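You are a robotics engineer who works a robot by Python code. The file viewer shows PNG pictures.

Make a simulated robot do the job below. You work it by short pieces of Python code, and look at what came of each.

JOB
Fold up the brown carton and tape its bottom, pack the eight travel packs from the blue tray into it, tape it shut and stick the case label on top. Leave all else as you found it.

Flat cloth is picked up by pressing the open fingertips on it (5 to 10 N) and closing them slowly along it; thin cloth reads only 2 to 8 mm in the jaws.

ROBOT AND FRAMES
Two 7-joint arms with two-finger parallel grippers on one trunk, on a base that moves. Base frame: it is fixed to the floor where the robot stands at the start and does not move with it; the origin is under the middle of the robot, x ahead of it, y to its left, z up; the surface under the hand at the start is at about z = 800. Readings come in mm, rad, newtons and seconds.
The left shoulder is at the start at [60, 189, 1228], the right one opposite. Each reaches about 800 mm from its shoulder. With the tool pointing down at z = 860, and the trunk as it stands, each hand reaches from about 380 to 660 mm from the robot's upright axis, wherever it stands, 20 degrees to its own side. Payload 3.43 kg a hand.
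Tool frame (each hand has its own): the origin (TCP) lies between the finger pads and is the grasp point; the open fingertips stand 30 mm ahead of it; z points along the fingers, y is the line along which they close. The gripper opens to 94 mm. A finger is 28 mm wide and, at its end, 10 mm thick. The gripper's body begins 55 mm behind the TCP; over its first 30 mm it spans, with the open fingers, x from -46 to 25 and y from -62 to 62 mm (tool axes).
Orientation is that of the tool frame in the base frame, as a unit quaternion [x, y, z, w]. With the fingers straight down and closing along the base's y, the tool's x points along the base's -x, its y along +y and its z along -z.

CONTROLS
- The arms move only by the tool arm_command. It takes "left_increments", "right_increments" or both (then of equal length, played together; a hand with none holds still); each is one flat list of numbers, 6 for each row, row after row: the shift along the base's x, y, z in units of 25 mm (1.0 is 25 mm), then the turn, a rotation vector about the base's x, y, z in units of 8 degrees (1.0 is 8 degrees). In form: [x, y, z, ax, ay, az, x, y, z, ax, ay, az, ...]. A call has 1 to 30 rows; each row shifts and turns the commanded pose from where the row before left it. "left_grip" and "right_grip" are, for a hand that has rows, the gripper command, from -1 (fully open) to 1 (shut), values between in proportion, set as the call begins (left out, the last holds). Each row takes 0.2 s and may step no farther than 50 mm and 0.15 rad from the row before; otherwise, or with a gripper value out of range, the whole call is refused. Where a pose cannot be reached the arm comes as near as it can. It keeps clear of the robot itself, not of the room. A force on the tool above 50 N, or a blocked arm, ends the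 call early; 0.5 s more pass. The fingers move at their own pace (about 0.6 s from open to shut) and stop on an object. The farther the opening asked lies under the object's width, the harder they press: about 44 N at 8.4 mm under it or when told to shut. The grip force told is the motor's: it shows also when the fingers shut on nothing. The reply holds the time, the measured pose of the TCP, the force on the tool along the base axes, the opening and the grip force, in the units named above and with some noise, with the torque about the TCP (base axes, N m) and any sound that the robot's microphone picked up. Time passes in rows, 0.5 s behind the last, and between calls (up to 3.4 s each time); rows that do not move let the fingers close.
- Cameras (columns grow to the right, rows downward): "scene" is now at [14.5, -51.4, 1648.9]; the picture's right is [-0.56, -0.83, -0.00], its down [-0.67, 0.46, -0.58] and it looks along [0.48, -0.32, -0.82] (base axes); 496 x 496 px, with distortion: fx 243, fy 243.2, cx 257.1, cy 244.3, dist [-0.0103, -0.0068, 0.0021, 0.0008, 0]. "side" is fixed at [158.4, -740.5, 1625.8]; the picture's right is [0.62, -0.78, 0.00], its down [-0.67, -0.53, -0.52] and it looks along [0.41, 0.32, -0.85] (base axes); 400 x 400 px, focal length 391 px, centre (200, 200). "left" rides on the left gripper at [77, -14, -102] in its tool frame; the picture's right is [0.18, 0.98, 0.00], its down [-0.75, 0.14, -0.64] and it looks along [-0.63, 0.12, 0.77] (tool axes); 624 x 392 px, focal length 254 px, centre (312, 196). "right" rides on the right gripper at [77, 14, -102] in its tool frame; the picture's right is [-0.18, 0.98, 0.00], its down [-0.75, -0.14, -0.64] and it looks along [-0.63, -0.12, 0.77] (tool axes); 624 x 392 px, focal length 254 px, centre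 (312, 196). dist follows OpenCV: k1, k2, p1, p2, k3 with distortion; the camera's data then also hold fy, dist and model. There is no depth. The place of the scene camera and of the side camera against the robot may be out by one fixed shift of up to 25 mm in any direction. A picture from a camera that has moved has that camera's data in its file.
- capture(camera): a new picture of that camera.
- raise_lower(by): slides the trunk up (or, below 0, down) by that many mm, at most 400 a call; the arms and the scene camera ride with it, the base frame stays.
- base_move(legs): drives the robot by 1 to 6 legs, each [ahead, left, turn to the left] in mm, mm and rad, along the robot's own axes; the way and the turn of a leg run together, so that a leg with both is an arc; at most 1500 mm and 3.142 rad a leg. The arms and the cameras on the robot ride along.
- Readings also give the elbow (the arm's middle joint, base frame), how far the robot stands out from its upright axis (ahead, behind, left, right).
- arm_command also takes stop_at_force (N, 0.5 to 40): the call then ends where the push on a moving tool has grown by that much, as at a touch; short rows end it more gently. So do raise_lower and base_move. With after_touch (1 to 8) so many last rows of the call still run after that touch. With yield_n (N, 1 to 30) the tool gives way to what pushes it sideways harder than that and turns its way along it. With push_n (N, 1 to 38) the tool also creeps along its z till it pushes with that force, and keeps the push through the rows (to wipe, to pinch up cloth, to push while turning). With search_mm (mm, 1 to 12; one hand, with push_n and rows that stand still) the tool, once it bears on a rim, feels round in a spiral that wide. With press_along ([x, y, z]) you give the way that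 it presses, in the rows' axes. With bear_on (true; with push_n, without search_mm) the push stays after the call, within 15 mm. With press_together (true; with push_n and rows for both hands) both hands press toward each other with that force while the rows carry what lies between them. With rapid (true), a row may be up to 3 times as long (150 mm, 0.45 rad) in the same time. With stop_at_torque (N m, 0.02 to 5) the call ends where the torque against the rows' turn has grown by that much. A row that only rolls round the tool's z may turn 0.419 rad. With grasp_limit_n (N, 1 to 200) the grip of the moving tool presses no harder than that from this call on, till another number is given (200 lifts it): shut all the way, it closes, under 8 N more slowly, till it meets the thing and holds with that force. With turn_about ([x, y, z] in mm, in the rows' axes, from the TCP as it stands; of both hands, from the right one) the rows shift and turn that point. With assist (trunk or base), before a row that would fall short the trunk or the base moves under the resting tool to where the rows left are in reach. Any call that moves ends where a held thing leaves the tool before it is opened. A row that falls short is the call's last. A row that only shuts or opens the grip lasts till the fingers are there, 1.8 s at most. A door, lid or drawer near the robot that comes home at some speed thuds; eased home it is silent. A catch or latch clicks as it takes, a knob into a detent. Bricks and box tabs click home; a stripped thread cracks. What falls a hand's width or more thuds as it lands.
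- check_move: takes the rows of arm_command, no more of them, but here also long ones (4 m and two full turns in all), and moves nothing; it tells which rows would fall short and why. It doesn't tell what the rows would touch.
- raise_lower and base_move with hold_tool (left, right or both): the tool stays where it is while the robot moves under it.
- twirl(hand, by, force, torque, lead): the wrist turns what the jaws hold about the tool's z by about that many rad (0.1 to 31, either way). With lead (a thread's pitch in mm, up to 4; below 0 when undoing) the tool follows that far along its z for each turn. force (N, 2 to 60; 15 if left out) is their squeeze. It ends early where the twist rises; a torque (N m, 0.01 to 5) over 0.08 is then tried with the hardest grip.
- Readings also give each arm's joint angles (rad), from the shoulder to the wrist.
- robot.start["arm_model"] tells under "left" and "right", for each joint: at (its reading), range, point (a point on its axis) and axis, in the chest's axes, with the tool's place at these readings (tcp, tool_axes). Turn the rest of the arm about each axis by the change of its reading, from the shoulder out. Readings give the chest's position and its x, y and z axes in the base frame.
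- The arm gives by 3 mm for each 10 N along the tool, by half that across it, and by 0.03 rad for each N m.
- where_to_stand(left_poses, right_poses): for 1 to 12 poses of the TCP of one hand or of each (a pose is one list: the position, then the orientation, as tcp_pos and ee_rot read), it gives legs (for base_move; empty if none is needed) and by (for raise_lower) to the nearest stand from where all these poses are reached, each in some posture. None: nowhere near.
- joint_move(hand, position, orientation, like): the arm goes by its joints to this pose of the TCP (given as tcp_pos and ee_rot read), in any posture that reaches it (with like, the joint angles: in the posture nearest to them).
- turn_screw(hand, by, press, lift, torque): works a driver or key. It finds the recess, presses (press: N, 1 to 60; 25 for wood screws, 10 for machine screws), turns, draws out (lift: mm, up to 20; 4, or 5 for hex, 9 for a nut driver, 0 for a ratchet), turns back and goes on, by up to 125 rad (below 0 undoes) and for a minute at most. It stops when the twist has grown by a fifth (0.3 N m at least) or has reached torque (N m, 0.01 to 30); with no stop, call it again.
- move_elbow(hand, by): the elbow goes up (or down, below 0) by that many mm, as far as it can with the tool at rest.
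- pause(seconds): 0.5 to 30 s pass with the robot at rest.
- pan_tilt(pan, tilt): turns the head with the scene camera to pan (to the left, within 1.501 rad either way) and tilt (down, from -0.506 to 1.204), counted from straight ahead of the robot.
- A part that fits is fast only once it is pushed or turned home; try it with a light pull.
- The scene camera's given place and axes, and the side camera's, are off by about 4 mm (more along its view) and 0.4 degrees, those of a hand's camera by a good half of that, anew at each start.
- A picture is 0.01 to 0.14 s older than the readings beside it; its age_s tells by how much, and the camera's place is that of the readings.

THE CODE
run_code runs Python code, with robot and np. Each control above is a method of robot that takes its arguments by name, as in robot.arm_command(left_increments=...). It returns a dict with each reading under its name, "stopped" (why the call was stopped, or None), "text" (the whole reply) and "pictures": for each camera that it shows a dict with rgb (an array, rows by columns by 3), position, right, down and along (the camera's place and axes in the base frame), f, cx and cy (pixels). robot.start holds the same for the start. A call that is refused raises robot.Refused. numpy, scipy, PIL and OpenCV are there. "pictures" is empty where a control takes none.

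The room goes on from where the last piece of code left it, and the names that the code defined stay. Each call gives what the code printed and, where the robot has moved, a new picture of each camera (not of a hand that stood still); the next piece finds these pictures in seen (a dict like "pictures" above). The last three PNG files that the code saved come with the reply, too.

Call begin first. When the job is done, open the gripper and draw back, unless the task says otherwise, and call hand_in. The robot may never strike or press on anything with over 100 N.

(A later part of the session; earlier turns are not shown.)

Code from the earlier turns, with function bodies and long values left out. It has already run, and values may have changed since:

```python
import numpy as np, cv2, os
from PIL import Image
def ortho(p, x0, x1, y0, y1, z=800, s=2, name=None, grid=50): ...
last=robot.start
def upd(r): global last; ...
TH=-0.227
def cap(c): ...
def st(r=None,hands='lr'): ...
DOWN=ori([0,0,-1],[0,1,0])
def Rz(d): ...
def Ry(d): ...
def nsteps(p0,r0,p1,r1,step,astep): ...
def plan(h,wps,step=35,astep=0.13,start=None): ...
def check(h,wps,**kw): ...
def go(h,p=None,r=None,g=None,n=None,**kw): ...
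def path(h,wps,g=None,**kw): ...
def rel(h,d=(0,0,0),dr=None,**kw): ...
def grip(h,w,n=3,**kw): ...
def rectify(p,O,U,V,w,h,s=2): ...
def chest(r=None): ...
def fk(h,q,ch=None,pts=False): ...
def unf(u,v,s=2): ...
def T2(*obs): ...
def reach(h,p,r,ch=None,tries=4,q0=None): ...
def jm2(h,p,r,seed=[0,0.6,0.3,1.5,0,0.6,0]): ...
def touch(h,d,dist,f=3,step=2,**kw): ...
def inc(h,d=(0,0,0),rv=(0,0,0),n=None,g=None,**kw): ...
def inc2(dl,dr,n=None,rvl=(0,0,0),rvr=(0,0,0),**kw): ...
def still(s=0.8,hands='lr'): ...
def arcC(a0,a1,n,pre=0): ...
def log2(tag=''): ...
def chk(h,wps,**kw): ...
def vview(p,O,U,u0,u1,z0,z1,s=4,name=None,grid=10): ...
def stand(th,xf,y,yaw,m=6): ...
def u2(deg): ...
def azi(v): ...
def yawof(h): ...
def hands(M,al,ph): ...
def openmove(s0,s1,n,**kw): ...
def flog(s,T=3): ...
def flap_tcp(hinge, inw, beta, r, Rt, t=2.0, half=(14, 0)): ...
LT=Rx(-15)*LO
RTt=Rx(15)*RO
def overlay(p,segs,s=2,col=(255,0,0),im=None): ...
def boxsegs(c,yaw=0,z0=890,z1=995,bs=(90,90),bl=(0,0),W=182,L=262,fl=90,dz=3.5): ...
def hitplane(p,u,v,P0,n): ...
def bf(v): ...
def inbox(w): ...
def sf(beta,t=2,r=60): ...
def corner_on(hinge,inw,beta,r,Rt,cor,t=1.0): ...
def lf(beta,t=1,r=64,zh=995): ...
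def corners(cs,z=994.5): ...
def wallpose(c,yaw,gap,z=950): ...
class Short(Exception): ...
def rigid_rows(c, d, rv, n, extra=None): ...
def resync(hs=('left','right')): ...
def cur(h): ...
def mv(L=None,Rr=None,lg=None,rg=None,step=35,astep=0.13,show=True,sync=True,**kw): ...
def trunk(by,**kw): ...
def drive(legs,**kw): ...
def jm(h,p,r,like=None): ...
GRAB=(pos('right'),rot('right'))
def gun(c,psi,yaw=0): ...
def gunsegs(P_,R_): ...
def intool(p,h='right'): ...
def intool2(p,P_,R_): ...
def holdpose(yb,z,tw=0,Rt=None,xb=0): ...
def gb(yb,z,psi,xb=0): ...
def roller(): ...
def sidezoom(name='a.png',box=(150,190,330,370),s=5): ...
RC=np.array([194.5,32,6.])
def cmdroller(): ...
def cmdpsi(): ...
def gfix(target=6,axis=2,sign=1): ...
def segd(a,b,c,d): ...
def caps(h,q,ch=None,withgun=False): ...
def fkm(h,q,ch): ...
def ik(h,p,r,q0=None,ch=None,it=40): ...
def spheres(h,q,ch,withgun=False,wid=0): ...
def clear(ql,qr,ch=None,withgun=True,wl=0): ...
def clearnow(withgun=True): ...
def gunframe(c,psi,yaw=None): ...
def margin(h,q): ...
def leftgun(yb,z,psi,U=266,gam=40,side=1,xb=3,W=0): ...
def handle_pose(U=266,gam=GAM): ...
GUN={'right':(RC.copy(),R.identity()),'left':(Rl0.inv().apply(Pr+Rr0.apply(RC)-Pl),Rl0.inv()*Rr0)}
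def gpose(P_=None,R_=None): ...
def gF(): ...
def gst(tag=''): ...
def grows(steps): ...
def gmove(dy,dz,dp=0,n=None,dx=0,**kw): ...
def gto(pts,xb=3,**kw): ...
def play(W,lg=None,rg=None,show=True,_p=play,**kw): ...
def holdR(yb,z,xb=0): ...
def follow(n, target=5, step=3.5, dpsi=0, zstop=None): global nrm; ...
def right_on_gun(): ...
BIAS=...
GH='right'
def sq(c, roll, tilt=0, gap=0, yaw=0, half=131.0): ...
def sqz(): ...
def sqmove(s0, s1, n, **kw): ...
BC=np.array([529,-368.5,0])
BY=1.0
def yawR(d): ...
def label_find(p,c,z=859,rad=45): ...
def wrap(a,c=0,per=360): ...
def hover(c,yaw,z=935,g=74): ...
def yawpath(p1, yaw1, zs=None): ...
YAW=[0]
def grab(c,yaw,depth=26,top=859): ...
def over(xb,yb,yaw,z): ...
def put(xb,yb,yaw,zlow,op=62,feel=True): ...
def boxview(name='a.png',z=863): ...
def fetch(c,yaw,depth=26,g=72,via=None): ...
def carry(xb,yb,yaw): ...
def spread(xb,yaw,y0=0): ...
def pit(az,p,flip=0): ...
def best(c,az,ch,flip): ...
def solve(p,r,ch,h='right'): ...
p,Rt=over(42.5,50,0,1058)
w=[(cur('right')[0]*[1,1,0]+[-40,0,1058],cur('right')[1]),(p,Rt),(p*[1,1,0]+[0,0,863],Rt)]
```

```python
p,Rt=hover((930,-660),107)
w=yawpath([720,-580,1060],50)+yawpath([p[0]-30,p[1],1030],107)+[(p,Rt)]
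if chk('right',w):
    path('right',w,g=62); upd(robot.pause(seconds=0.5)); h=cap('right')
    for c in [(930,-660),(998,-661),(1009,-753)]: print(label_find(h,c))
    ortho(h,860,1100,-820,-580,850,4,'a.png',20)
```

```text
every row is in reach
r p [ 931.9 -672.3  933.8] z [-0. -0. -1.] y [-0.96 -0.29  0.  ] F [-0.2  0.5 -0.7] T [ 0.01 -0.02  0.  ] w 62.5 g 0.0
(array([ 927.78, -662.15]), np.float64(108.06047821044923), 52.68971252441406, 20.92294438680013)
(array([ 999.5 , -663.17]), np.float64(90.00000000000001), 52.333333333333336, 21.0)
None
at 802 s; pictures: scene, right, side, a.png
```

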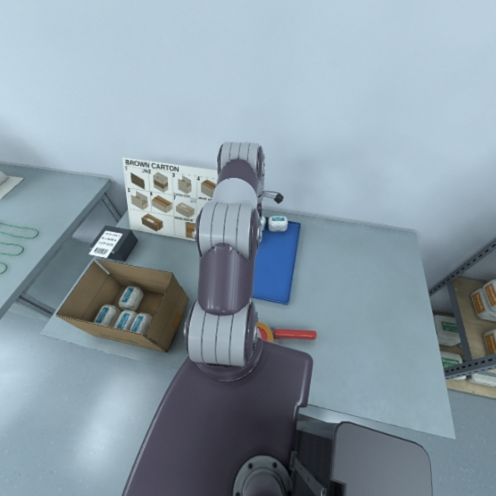

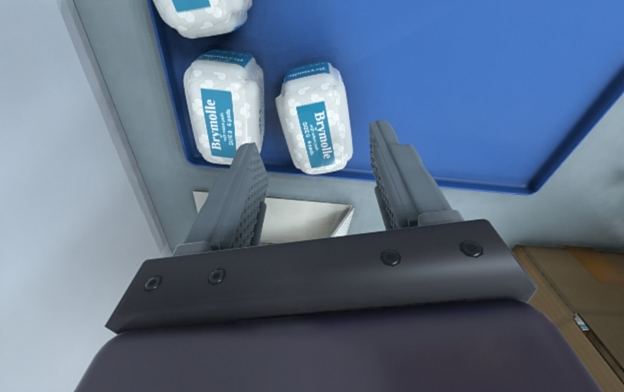

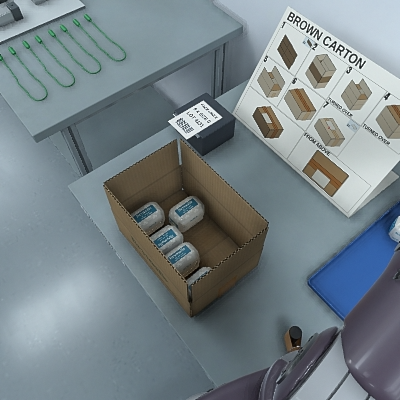

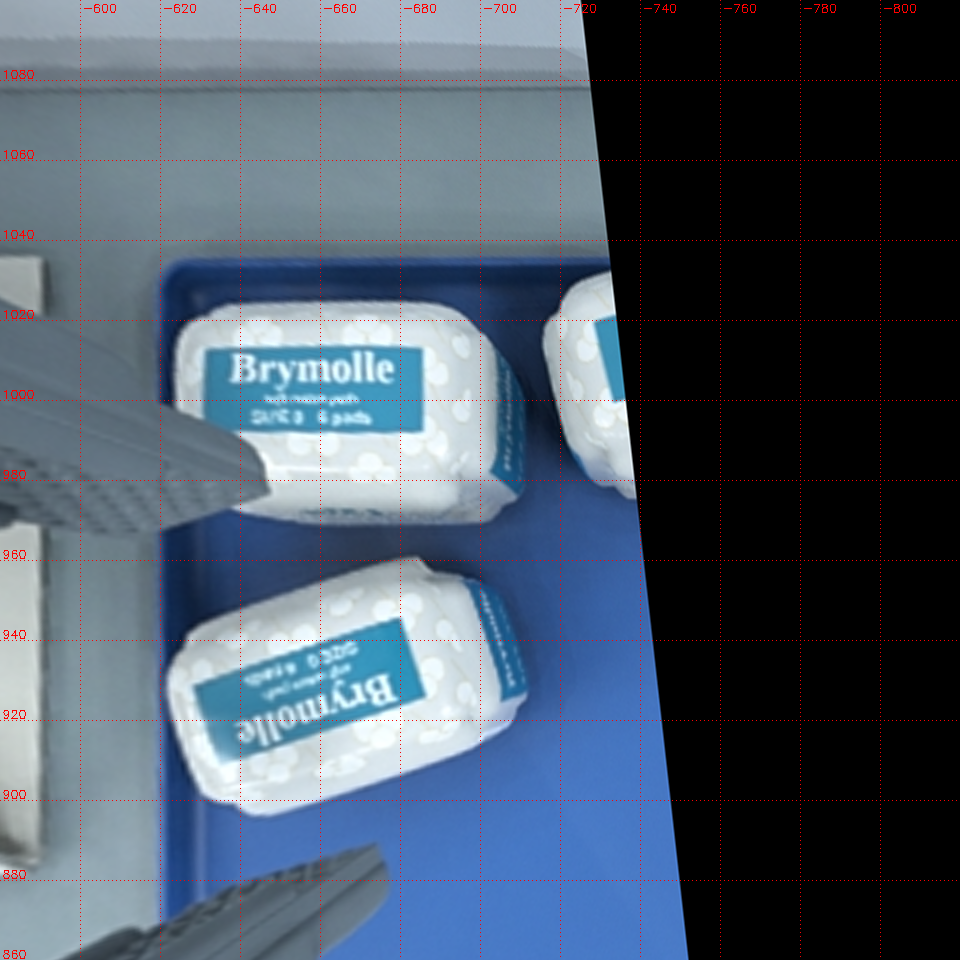

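```python
grip('right',58,2,show=False)
grab((926.8,-662.5),108,24); st(None,'r')
```

```text
r p [ 930.3 -674.5  866.3] z [ 0.  0. -1.] y [-0.95 -0.31 -0.  ] F [-0.3  0.3  0.8] T [-0.01 -0.    0.01] w 50.2 g 11.9
r p [ 932.2 -672.9  910.2] z [ 0.  0. -1.] y [-0.95 -0.31 -0.  ] F [-0.5  0.3 -0.9] T [-0.01 -0.   -0.01] w 50.2 g 12.4
r p [ 932.2 -672.9  910.2] z [ 0.  0. -1.] y [-0.95 -0.31 -0.  ] F [-0.5  0.3 -0.9] T [-0.01 -0.   -0.01] w 50.2 g 12.4
at 811 s; pictures: scene, right, side
```

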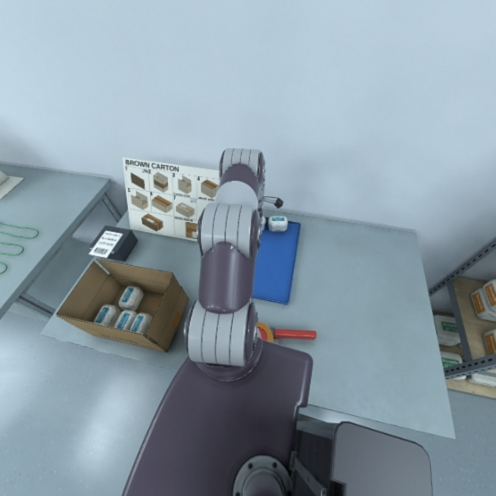

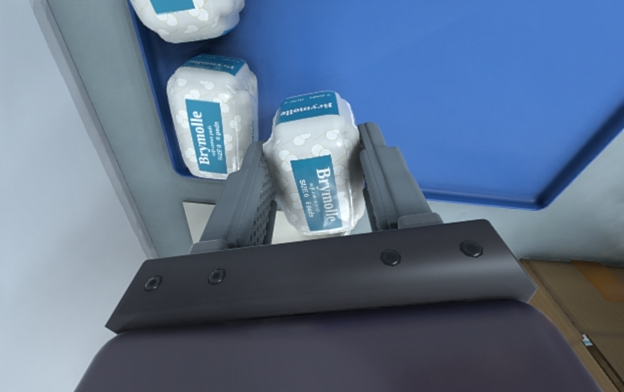

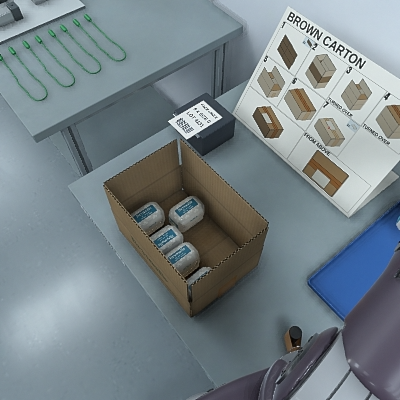

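```python
carry(43,-50,0); st(None,'r'); put(43,-50,0,866,62); boxview('a.png',863)
```

```text
r p [ 562.4 -415.3 1058. ] z [-0.01 -0.   -1.  ] y [-0.02  1.   -0.  ] F [ 0.2 -0.8 -0.3] T [ 0.   -0.01 -0.01] w 50.2 g 12.1
r p [ 561.5 -419.6  869.7] z [ 0. -0. -1.] y [-0.02  1.   -0.  ] F [ 0.4  0.2 -0.5] T [-0.01 -0.   -0.01] w 50.2 g 12.5
STOPPED stopped in row 8 (right hand): the force on the tool changed by as much as was asked; the commanded pose now lies on the row's line, as far along as the tool got
at 830 s; pictures: scene, right, side, a.png
```

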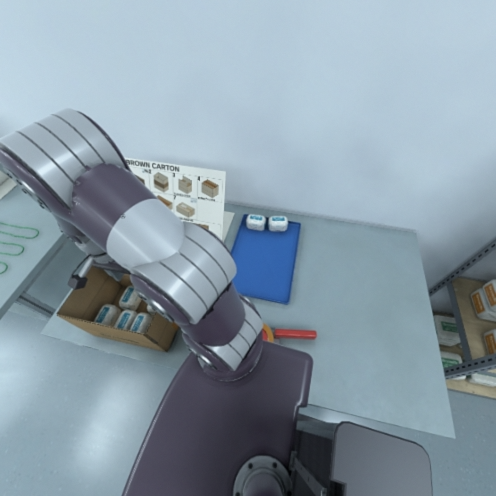

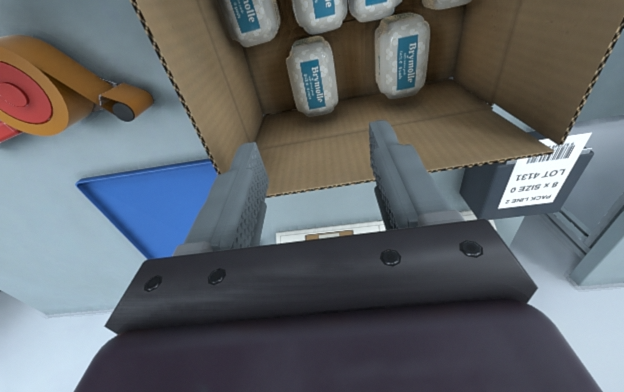

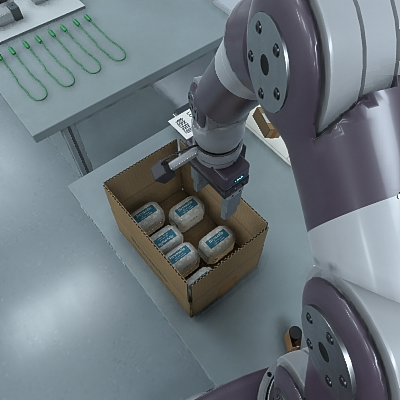

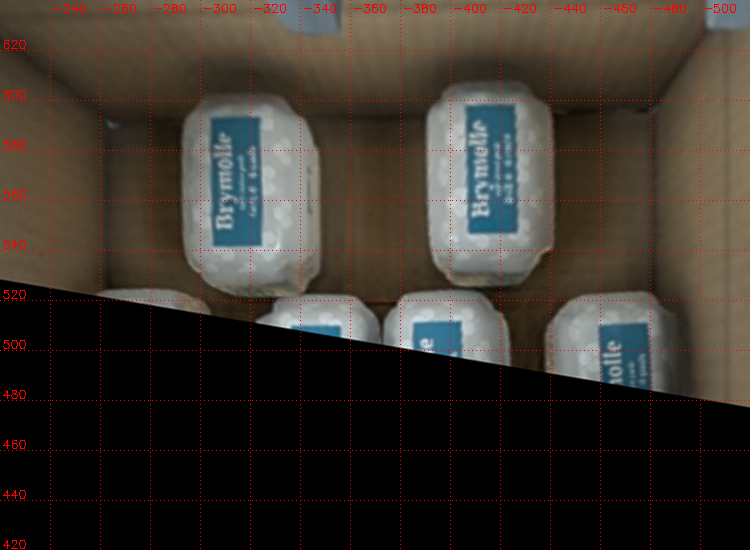

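```python
spread(34,0,1); boxview('a.png',863)
```

```text
r p [ 562.9 -369.3  849. ] z [-0.01  0.   -1.  ] y [-0.01  1.    0.  ] F [ 0.3 -0.   0.6] T [ 0.01 -0.01  0.01] w 93.9 g 0.1
r p [ 561.6 -357.6  847.3] z [-0.  0. -1.] y [-0.02  1.    0.  ] F [-0.4 -0.4  1. ] T [-0.01  0.01 -0.01] w 93.9 g 0.0
r p [ 562.9 -373.9  847.4] z [-0.  0. -1.] y [-0.02  1.    0.  ] F [-0.4  0.   0.1] T [ 0.05  0.02 -0.02] w 93.9 g 0.0
at 849 s; pictures: scene, right, side, a.png
```

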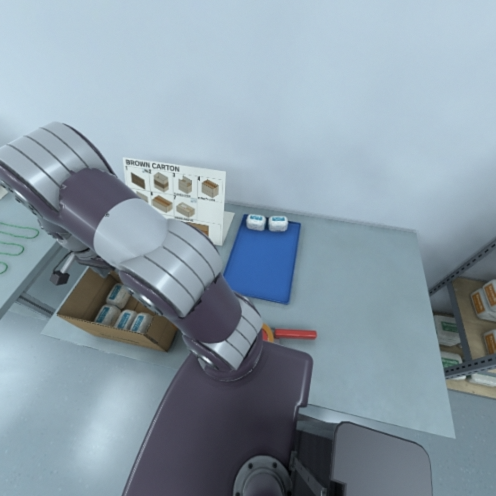

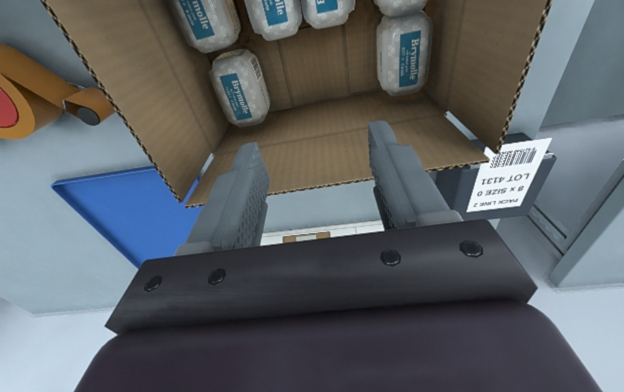

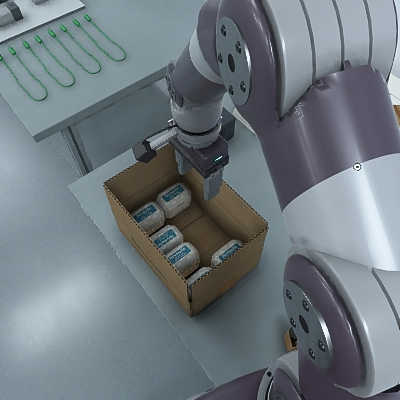

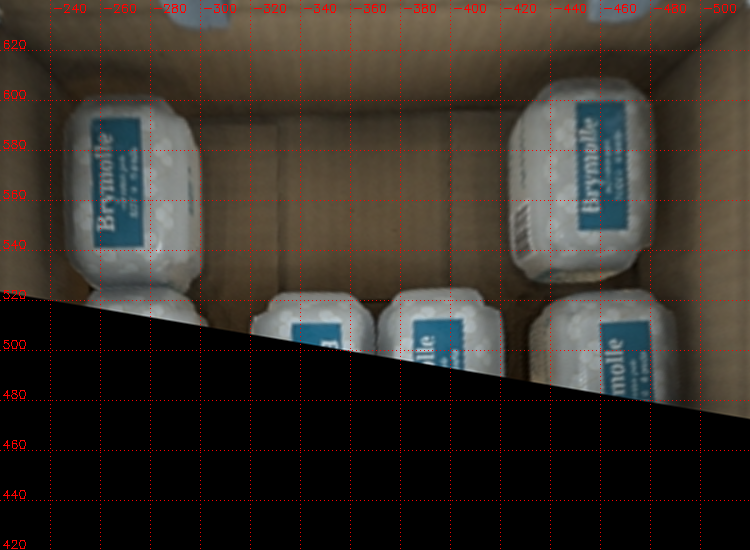

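```python
def hoverl(c,yaw,z,lean):
    p,Rt=hover(c,yaw,z); return p-[(z-850)*np.tan(np.radians(lean))*0.3,0,0],Ry(-lean)*Rt
p,Rt=hoverl((999.5,-663),90,935,4)
w=yawpath([720,-580,1060],45)+yawpath([900,-670,1010],90)+[(p+[-15,0,10],Rt),(p,Rt)]
if chk('right',w+[hoverl((999.5,-663),90,866,4)]):
    path('right',w,g=70); upd(robot.pause(seconds=0.5)); h=cap('right')
    for c in [(998,-661),(1009,-753)]: print(label_find(h,c))
    ortho(h,860,1100,-820,-580,850,4,'a.png',20); print(last['right_joint angles'])
```

```text
every row is in reach
r p [ 999.4 -674.7  935. ] z [ 0.07  0.   -1.  ] y [-1.    0.   -0.07] F [ 0.  -0.1 -0.2] T [-0.01 -0.02 -0.02] w 70.2 g 0.0
(array([ 999.  , -664.17]), np.float64(90.00000000000001), 52.333333333333336, 20.666666666666668)
None
[1.401, 1.187, 0.213, 0.81, -0.009, 0.864, -1.449]
at 855 s; pictures: scene, right, side, a.png
```

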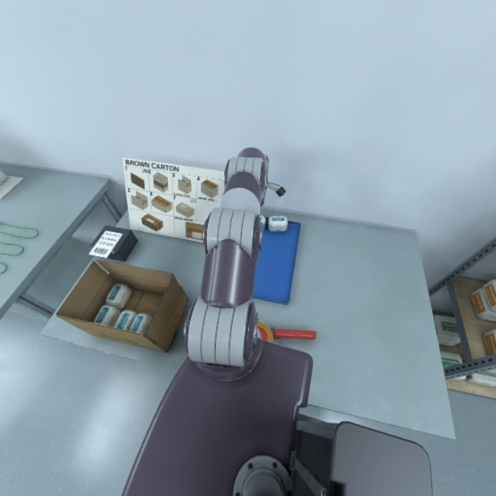

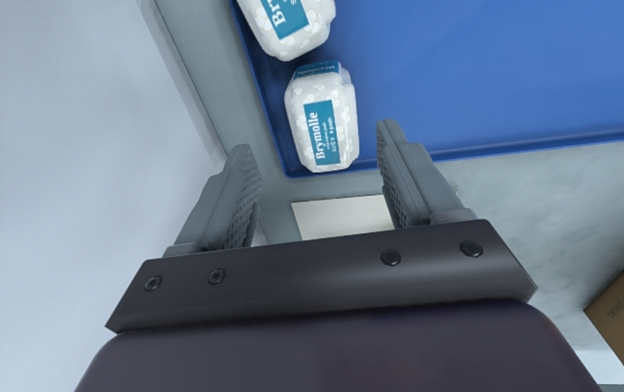

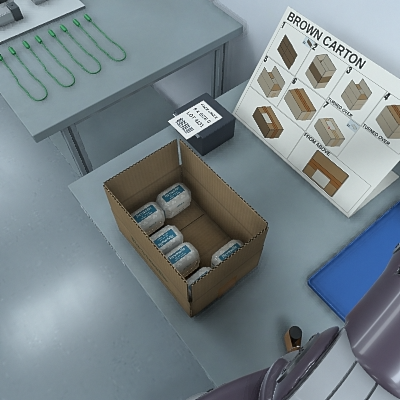

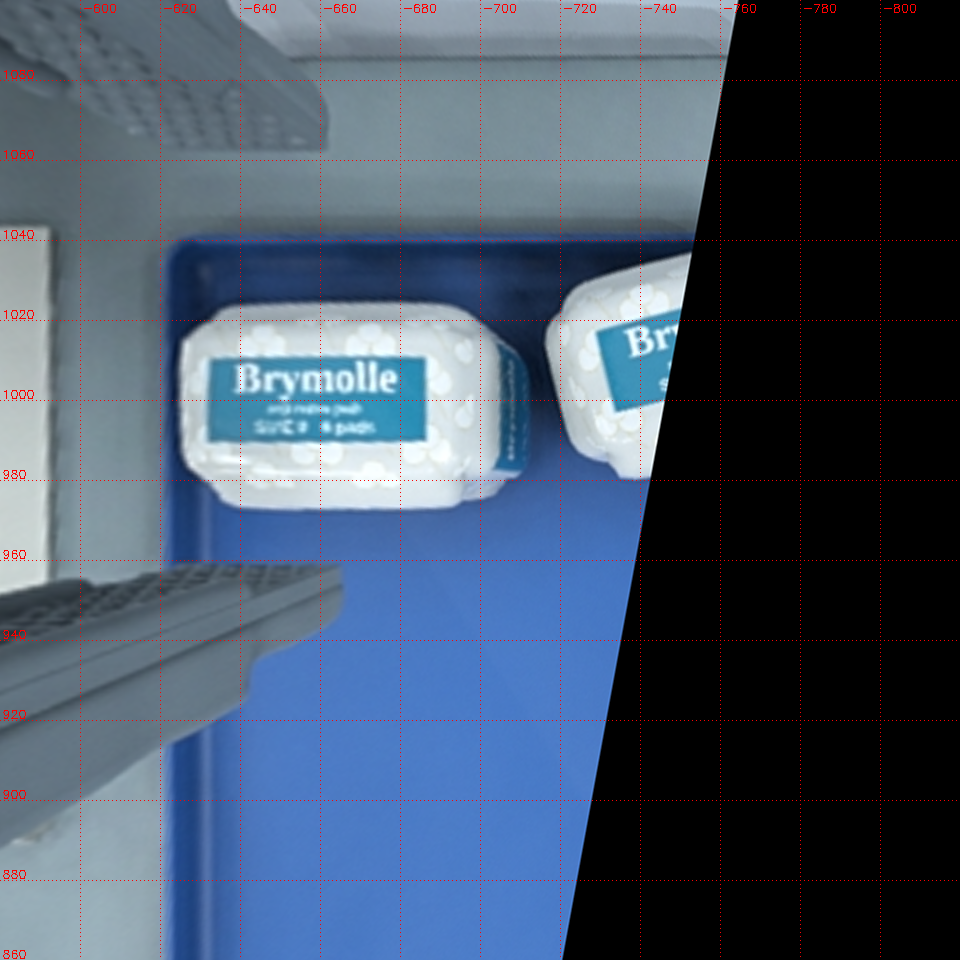

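```python
def grabl(c,yaw,depth,lean,top=859):
    p,Rt=hoverl(c,yaw,top+30-depth,lean); YAW[0]=yaw
    path('right',[(p+[0,0,depth+12],Rt)],step=20,show=False)
    r=path('right',[(p,Rt)],step=7,stop_at_force=4,show=False)
    if r['stopped']: st(); raise Short('touched on the way down')
    grip('right',0,7,grasp_limit_n=12)
    if not 44<last['right_width']<56: raise Short('bad grip')
    path('right',[(p+[-3,0,45],Rt),(p+[-70,0,90],yawR(yaw))],step=12)
grabl((999,-664),90,23,4)
```

```text
r p [ 999.3 -675.7  867.8] z [ 0.07  0.   -1.  ] y [-1.    0.   -0.07] F [ 0.7  0.8 -0.1] T [-0.03 -0.02  0.  ] w 51.2 g 9.1
r p [ 930.4 -675.   954.3] z [-0. -0. -1.] y [-1.  0.  0.] F [ 0.4  0.1 -0.1] T [-0.01 -0.02  0.  ] w 51.2 g 9.6
at 863 s; pictures: scene, right, side
```

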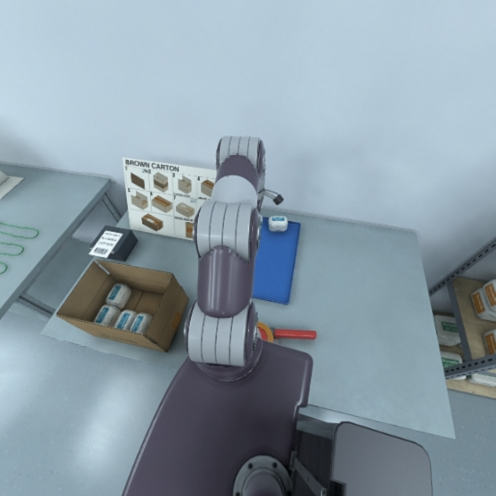

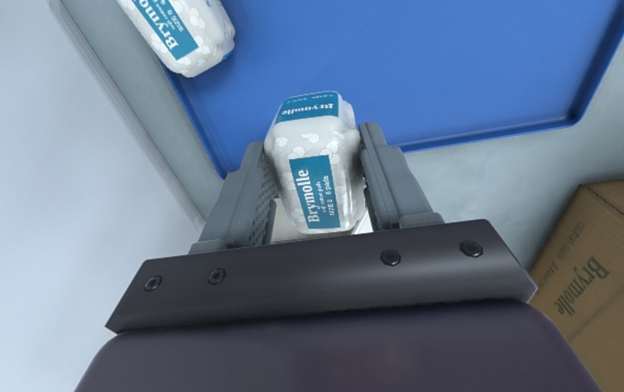

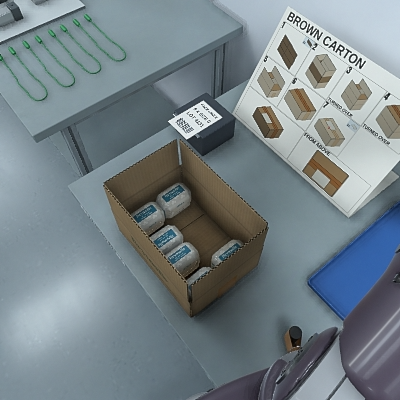

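```python
carry(43.5,32,0); st(None,'r'); put(43.5,32,0,866,58); h=boxview('a.png',863)
for c in [(570,-266),(570,-336),(572,-460)]: print(label_find(h,c,863,35))
```

```text
r p [ 558.6 -335.8 1060.7] z [ 0.  0. -1.] y [-0.02  1.    0.  ] F [0.4 0.5 0.2] T [-0.    0.01  0.01] w 51.2 g 9.0
r p [ 558.6 -335.6  871.3] z [ 0.  0. -1.] y [-0.02  1.    0.  ] F [ 0.8 -0.2 -0.8] T [0.   0.03 0.02] w 50.4 g 12.4
STOPPED stopped in row 7 (right hand): the force on the tool changed by as much as was asked; the commanded pose now lies on the row's line, as far along as the tool got
None
(array([ 570.67, -341.33]), np.float64(-180.0), 50.0, 18.666666666666668)
None
at 881 s; pictures: scene, right, side, a.png
```

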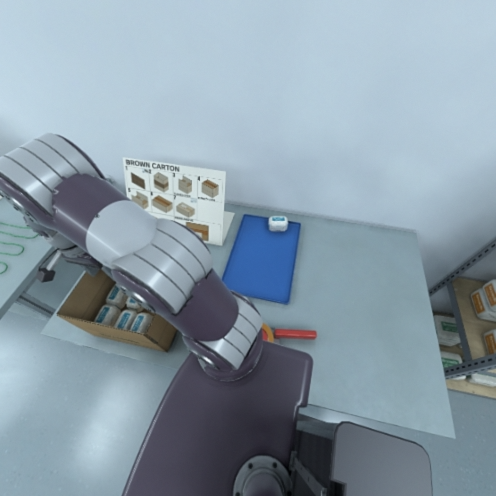

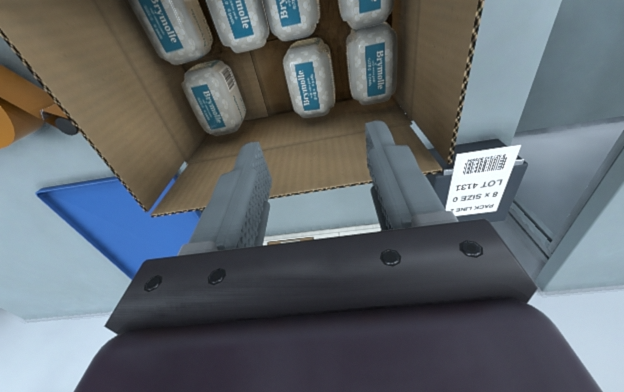

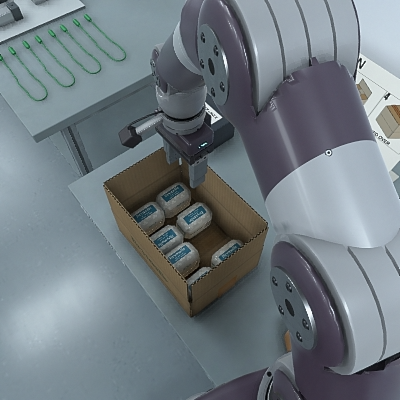

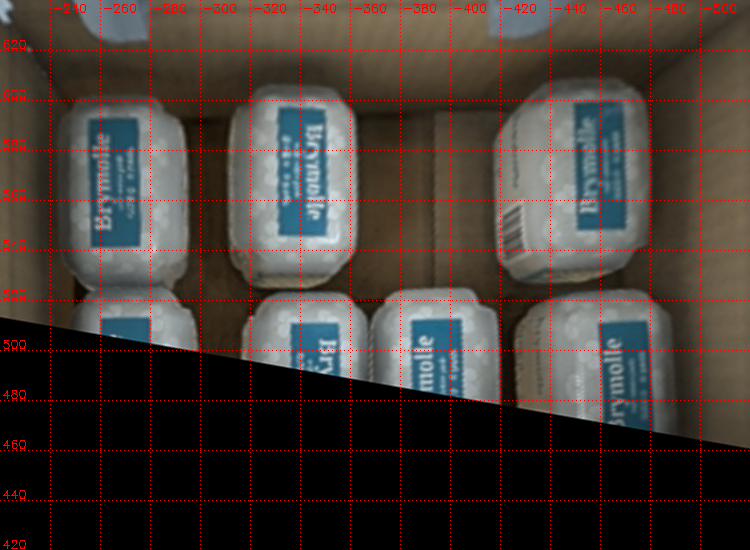

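```python
Rt=yawR(BY)
path('right',yawpath(bf([34,-28,1020]),BY),g=0,show=False)
path('right',[(bf([34,-28,905]),Rt)],step=20,show=False)
r=path('right',[(bf([34,-28,850]),Rt)],step=8,stop_at_force=4)
if r['stopped']: raise Short('touched')
for w_ in (15,30,45,56,64): grip('right',w_,1,show=False)
st(None,'r')
path('right',[(bf([34,-22,850]),Rt)],step=2)
grip('right',40,2,show=False)
path('right',[(bf([34,-28,1060]),Rt)],show=False); boxview('b.png',863)
p,Rt=hoverl((1009,-755),105,935,5)
w=yawpath([720,-600,1060],50)+yawpath([900,-760,1010],105)+[(p+[-15,0,10],Rt),(p,Rt)]
if chk('right',w+[hoverl((1009,-755),105,866,5)]):
    path('right',w,g=70); upd(robot.pause(seconds=0.5)); h=cap('right')
    o8=label_find(h,(1009,-753)); print(o8)
    ortho(h,900,1100,-860,-640,850,4,'a.png',20); print(last['right_joint angles'])
```

```text
r p [ 563.3 -396.8  850.9] z [-0.   -0.01 -1.  ] y [-0.02  1.   -0.01] F [ 0.6 -0.3  0.4] T [-0.    0.02  0.02] w 0.1 g 18.1
r p [ 562.7 -396.3  851.6] z [ 0.  0. -1.] y [-0.02  1.    0.  ] F [-0.5  0.5 -0.1] T [-0.01  0.02  0.02] w 63.9 g 0.0
r p [ 562.2 -389.2  849.8] z [-0. -0. -1.] y [-0.02  1.   -0.  ] F [-0.4 -0.7 -0.8] T [-0.03  0.01 -0.03] w 63.9 g 0.0
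every row is in reach
r p [1008.5 -767.5  933.4] z [ 0.08 -0.   -1.  ] y [-0.96 -0.26 -0.08] F [ 0.8 -0.   0.4] T [-0.02 -0.    0.02] w 70.0 g 0.0
(array([1011.34, -755.78]), np.float64(103.67130279541017), 52.67138163248698, 20.974014282226562)
[1.571, 1.206, 0.213, 0.777, 0.005, 0.86, -1.892]
at 902 s; pictures: scene, right, side, b.png, a.png
```

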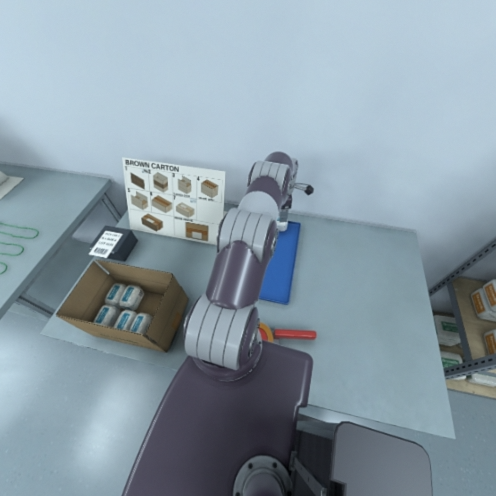

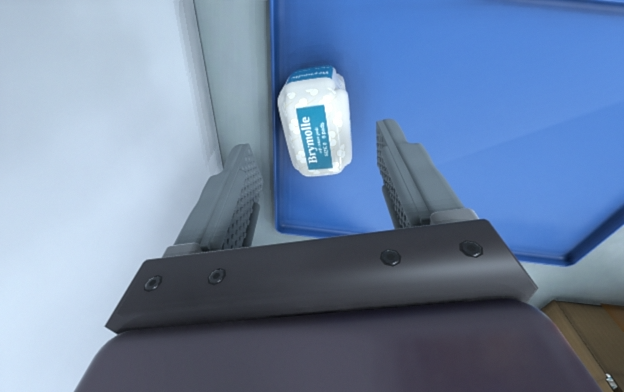

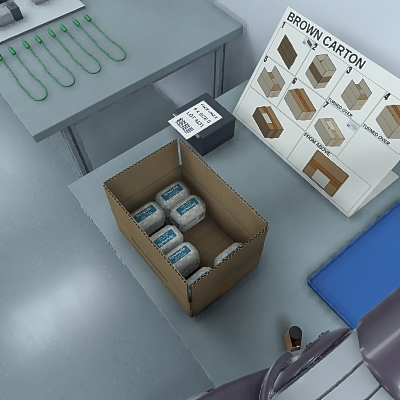

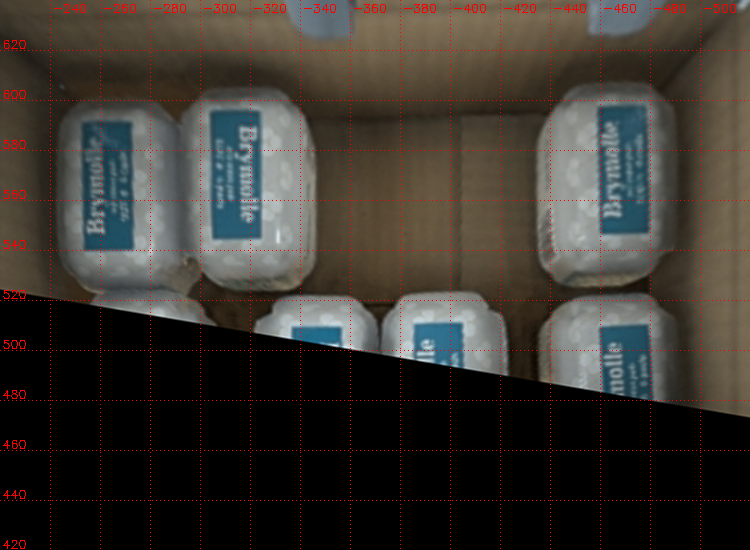

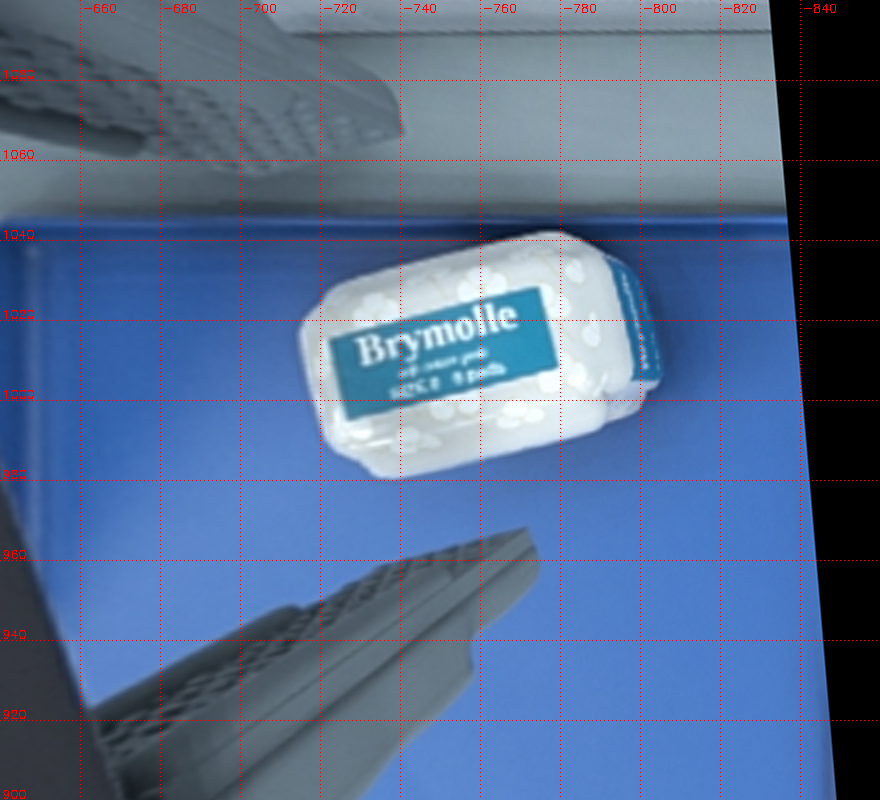

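```python
grabl((1010.8,-755.8),103.7,23,5)
carry(43.5,-24,0); st(None,'r'); put(43.5,-24,0,866,60); h=boxview('a.png',863)
```

```text
r p [1013.3 -767.5  864. ] z [ 0.09 -0.   -1.  ] y [-0.97 -0.24 -0.09] F [0.1 0.9 0. ] T [-0.04  0.02  0.  ] w 51.6 g 9.0
r p [ 943.1 -766.7  956.9] z [ 0.01 -0.   -1.  ] y [-0.97 -0.23 -0.  ] F [ 0.5 -0.1 -0.8] T [-0.03  0.02 -0.01] w 51.6 g 9.8
r p [ 562.1 -392.4 1057.8] z [-0. -0. -1.] y [-0.02  1.   -0.  ] F [-0.7  0.4 -0.3] T [-0.01 -0.    0.03] w 51.2 g 9.4
r p [ 562.4 -392.   865.1] z [-0. -0. -1.] y [-0.02  1.   -0.  ] F [-0.3  2.1  1.3] T [ 0.07 -0.05 -0.02] w 50.8 g 7.6
at 928 s; pictures: scene, right, side, a.png
```

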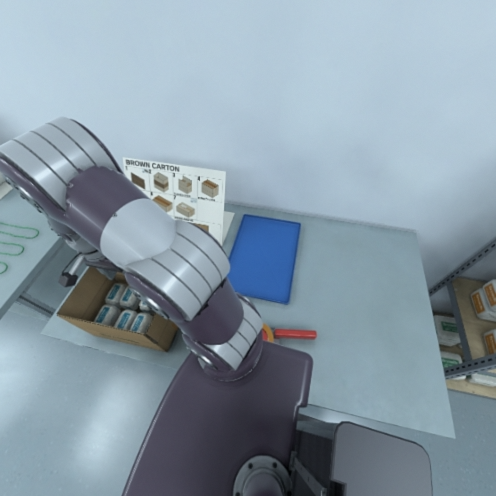

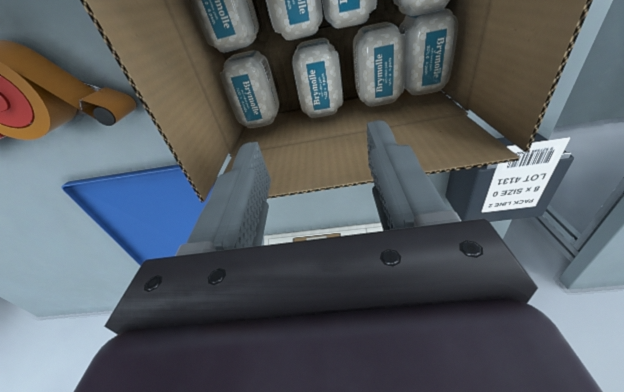

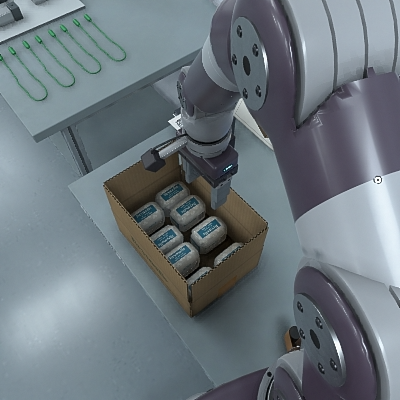

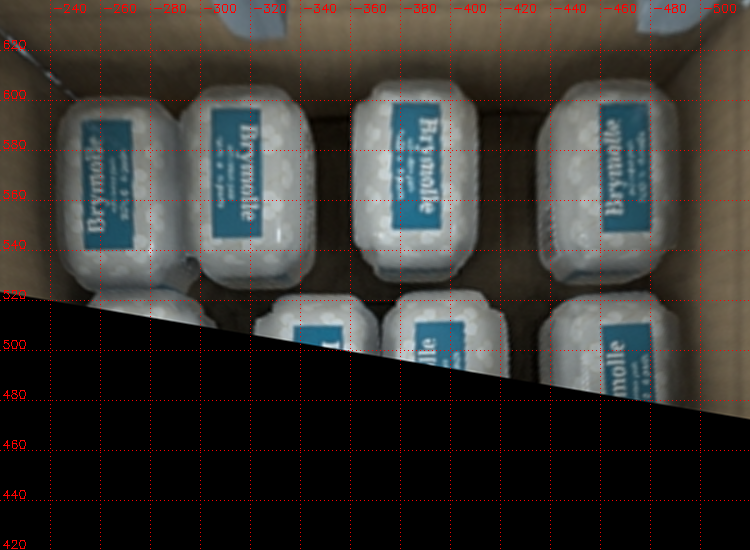

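```python
for n in ['LO','RO','LS','RS','LT','RTt','LT2','RT2','HG']:
    if n in globals(): print(n,globals()[n].as_matrix().T.round(2).tolist())
print(GRAB[0],GRAB[1].as_matrix().T.round(3),RC,GH,BIAS)
print({k:(v[0].round(1),v[1].as_matrix().T.round(2)) for k,v in GUN.items()})
```

```text
LO [[-0.0, 1.0, 0.0], [1.0, 0.0, 0.0], [0.0, 0.0, -1.0]]
RO [[-0.0, -1.0, -0.0], [-1.0, 0.0, 0.0], [0.0, 0.0, -1.0]]
LS [[-0.0, 0.82, -0.57], [1.0, 0.0, -0.0], [0.0, -0.57, -0.82]]
RS [[-0.0, -0.82, -0.57], [-1.0, 0.0, 0.0], [0.0, 0.57, -0.82]]
LT [[-0.0, 0.97, -0.26], [1.0, 0.0, -0.0], [0.0, -0.26, -0.97]]
RTt [[-0.0, -0.97, -0.26], [-1.0, 0.0, 0.0], [0.0, 0.26, -0.97]]
LT2 [[0.04, 0.82, -0.57], [1.0, 0.0, 0.07], [0.06, -0.57, -0.82]]
RT2 [[-0.0, -0.82, -0.57], [-1.0, 0.0, 0.0], [0.0, 0.57, -0.82]]
HG [[0.0, 1.0, 0.0], [0.0, 0.0, 1.0], [1.0, 0.0, 0.0]]
[ 568.62 -852.4   835.7 ] [[-0.17  0.99  0.  ]
 [ 0.99  0.17  0.  ]
 [ 0.    0.   -1.  ]] [194.5  32.    6. ] right {'left': array([0., 0., 0.]), 'right': array([0., 0., 0.])}
{'right': (array([194.5,  32. ,   6. ]), array([[1., 0., 0.],
       [0., 1., 0.],
       [0., 0., 1.]])), 'left': (array([-196.2,  -34.3,  179.7]), array([[-0.74,  0.  ,  0.67],
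       [-0.  , -1.  ,  0.  ],
       [ 0.67, -0.  ,  0.74]]))}
at 928 s; pictures: none, as the robot has not moved
```

```python
w=yawpath([530,-470,1130],67)
if chk('right',w):
    path('right',w,show=False)
    drive([[0,145,0]]); drive([[0,0,-(last['robot x, y, heading'][2]-TH)]])
    upd(robot.pan_tilt(pan=0,tilt=0.9))
```

```text
every row is in reach
l p [-228.5 -473.2 1123.4] z [ 0.01  0.   -1.  ] y [-0.96 -0.29 -0.01] F [-0.9  0.4  0.2] T [ 0.01 -0.03  0.  ] w 94.0 g 0.0
r p [ 385.6 -461.3 1129.2] z [ 0.  0. -1.] y [-0.92  0.39 -0.  ] F [-0.2  0.1  0.8] T [ 0.01 -0.02  0.02] w 59.8 g 0.1
chest [ 107. -780. 1223.] heading 1.5210000000000001
l p [ 394.2 -430.6 1123.5] z [ 0. -0. -1.] y [-0.35  0.94 -0.  ] F [0.2 0.  1.2] T [-0.01  0.01 -0.02] w 94.0 g 0.0
r p [  441.5 -1042.2  1127.7] z [ 0.  0. -1.] y [0.34 0.94 0.  ] F [-0.3 -0.6 -0.3] T [-0.02 -0.    0.01] w 59.8 g 0.0
chest [ 108. -780. 1222.] heading -0.0020000000000000018
at 938 s; pictures: scene, right, left, side
```

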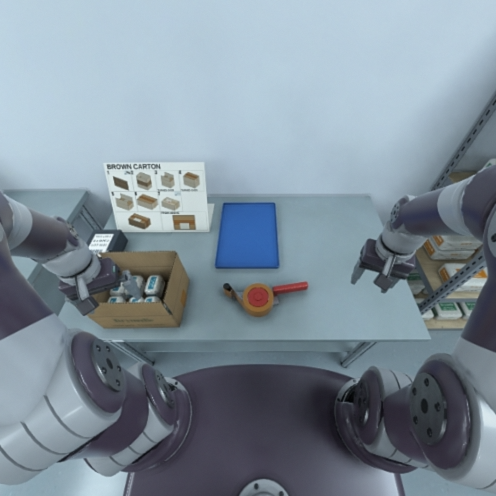

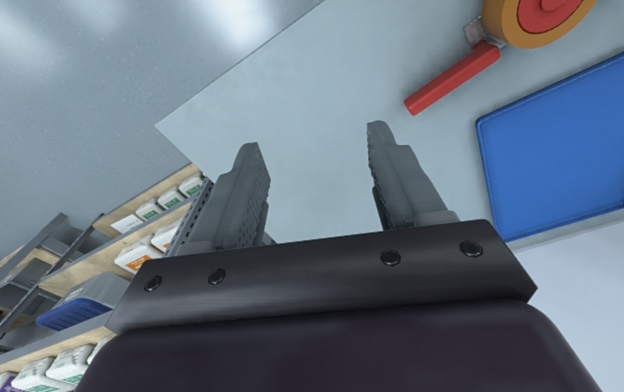

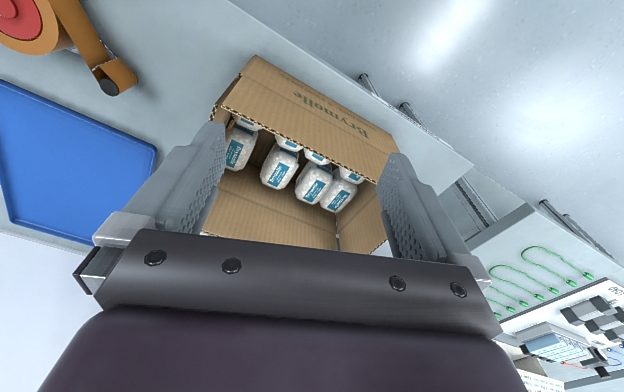

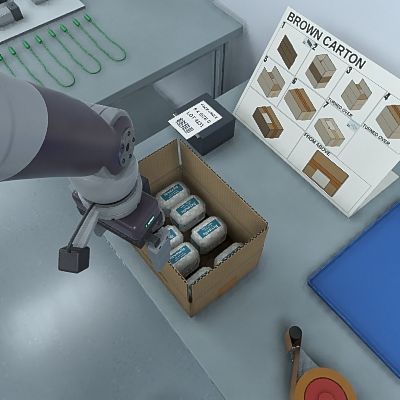

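```python
c=chest()[0]; drive([[55-c[0],-368-c[1],0]]); trunk(20)
wl=[((450,-110,1120),Rz(-40)*DOWN),((529,-170,1090),LT)]; wr=[((450,-620,1120),Rz(40)*DOWN),((529,-566,1090),RTt)]
if chk('left',wl) and chk('right',wr):
    mv(L=wl,Rr=wr,lg=50,rg=50,grasp_limit_n=200); upd(robot.pause(seconds=0.5))
    l=cap('left'); r_=cap('right'); s=cap('scene')
    S=boxsegs(BC,BY,800,905,(0,0),(0,0),W=183)
    Image.fromarray(overlay(l,S)).save('a.png'); Image.fromarray(overlay(r_,S)).save('b.png')
    Image.fromarray(overlay(s,S,5)[1000:1800,850:1750]).save('c.png')
```

```text
l p [ 339.4  -17.2 1124.5] z [ 0. -0. -1.] y [-0.35  0.94 -0.  ] F [-0.2 -0.4  0.3] T [0.01 0.01 0.  ] w 94.0 g 0.1
r p [ 388.6 -627.3 1127.3] z [ 0. -0. -1.] y [0.33 0.94 0.  ] F [-0.2  0.4 -0.6] T [ 0.05 -0.01  0.  ] w 59.8 g 0.1
chest [  54. -367. 1222.] heading 0.0040000000000000036
l p [ 341.4  -14.8 1143.4] z [ 0.   -0.01 -1.  ] y [-0.35  0.94 -0.01] F [-0.9 -1.1 -0.2] T [ 0.02  0.   -0.02] w 94.0 g 0.0
r p [ 389.2 -626.8 1148.3] z [ 0. -0. -1.] y [0.33 0.94 0.  ] F [-0.2  0.5 -0.3] T [ 0.01  0.03 -0.03] w 59.8 g 0.1
chest [  53. -365. 1241.]
every row is in reach
every row is in reach
l p [ 526.3 -169.4 1089.8] z [ 0.   -0.26 -0.97] y [1. 0. 0.] F [-0.3  0.4 -0.9] T [ 0.02 -0.01  0.  ] w 50.4 g 0.1
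r p [ 527.4 -566.2 1089.8] z [-0.    0.26 -0.97] y [-1.  0.  0.] F [-0.5 -0.1 -0.2] T [-0.02  0.01  0.02] w 49.8 g 0.2
at 947 s; pictures: scene, right, left, side, a.png, b.png, c.png
```

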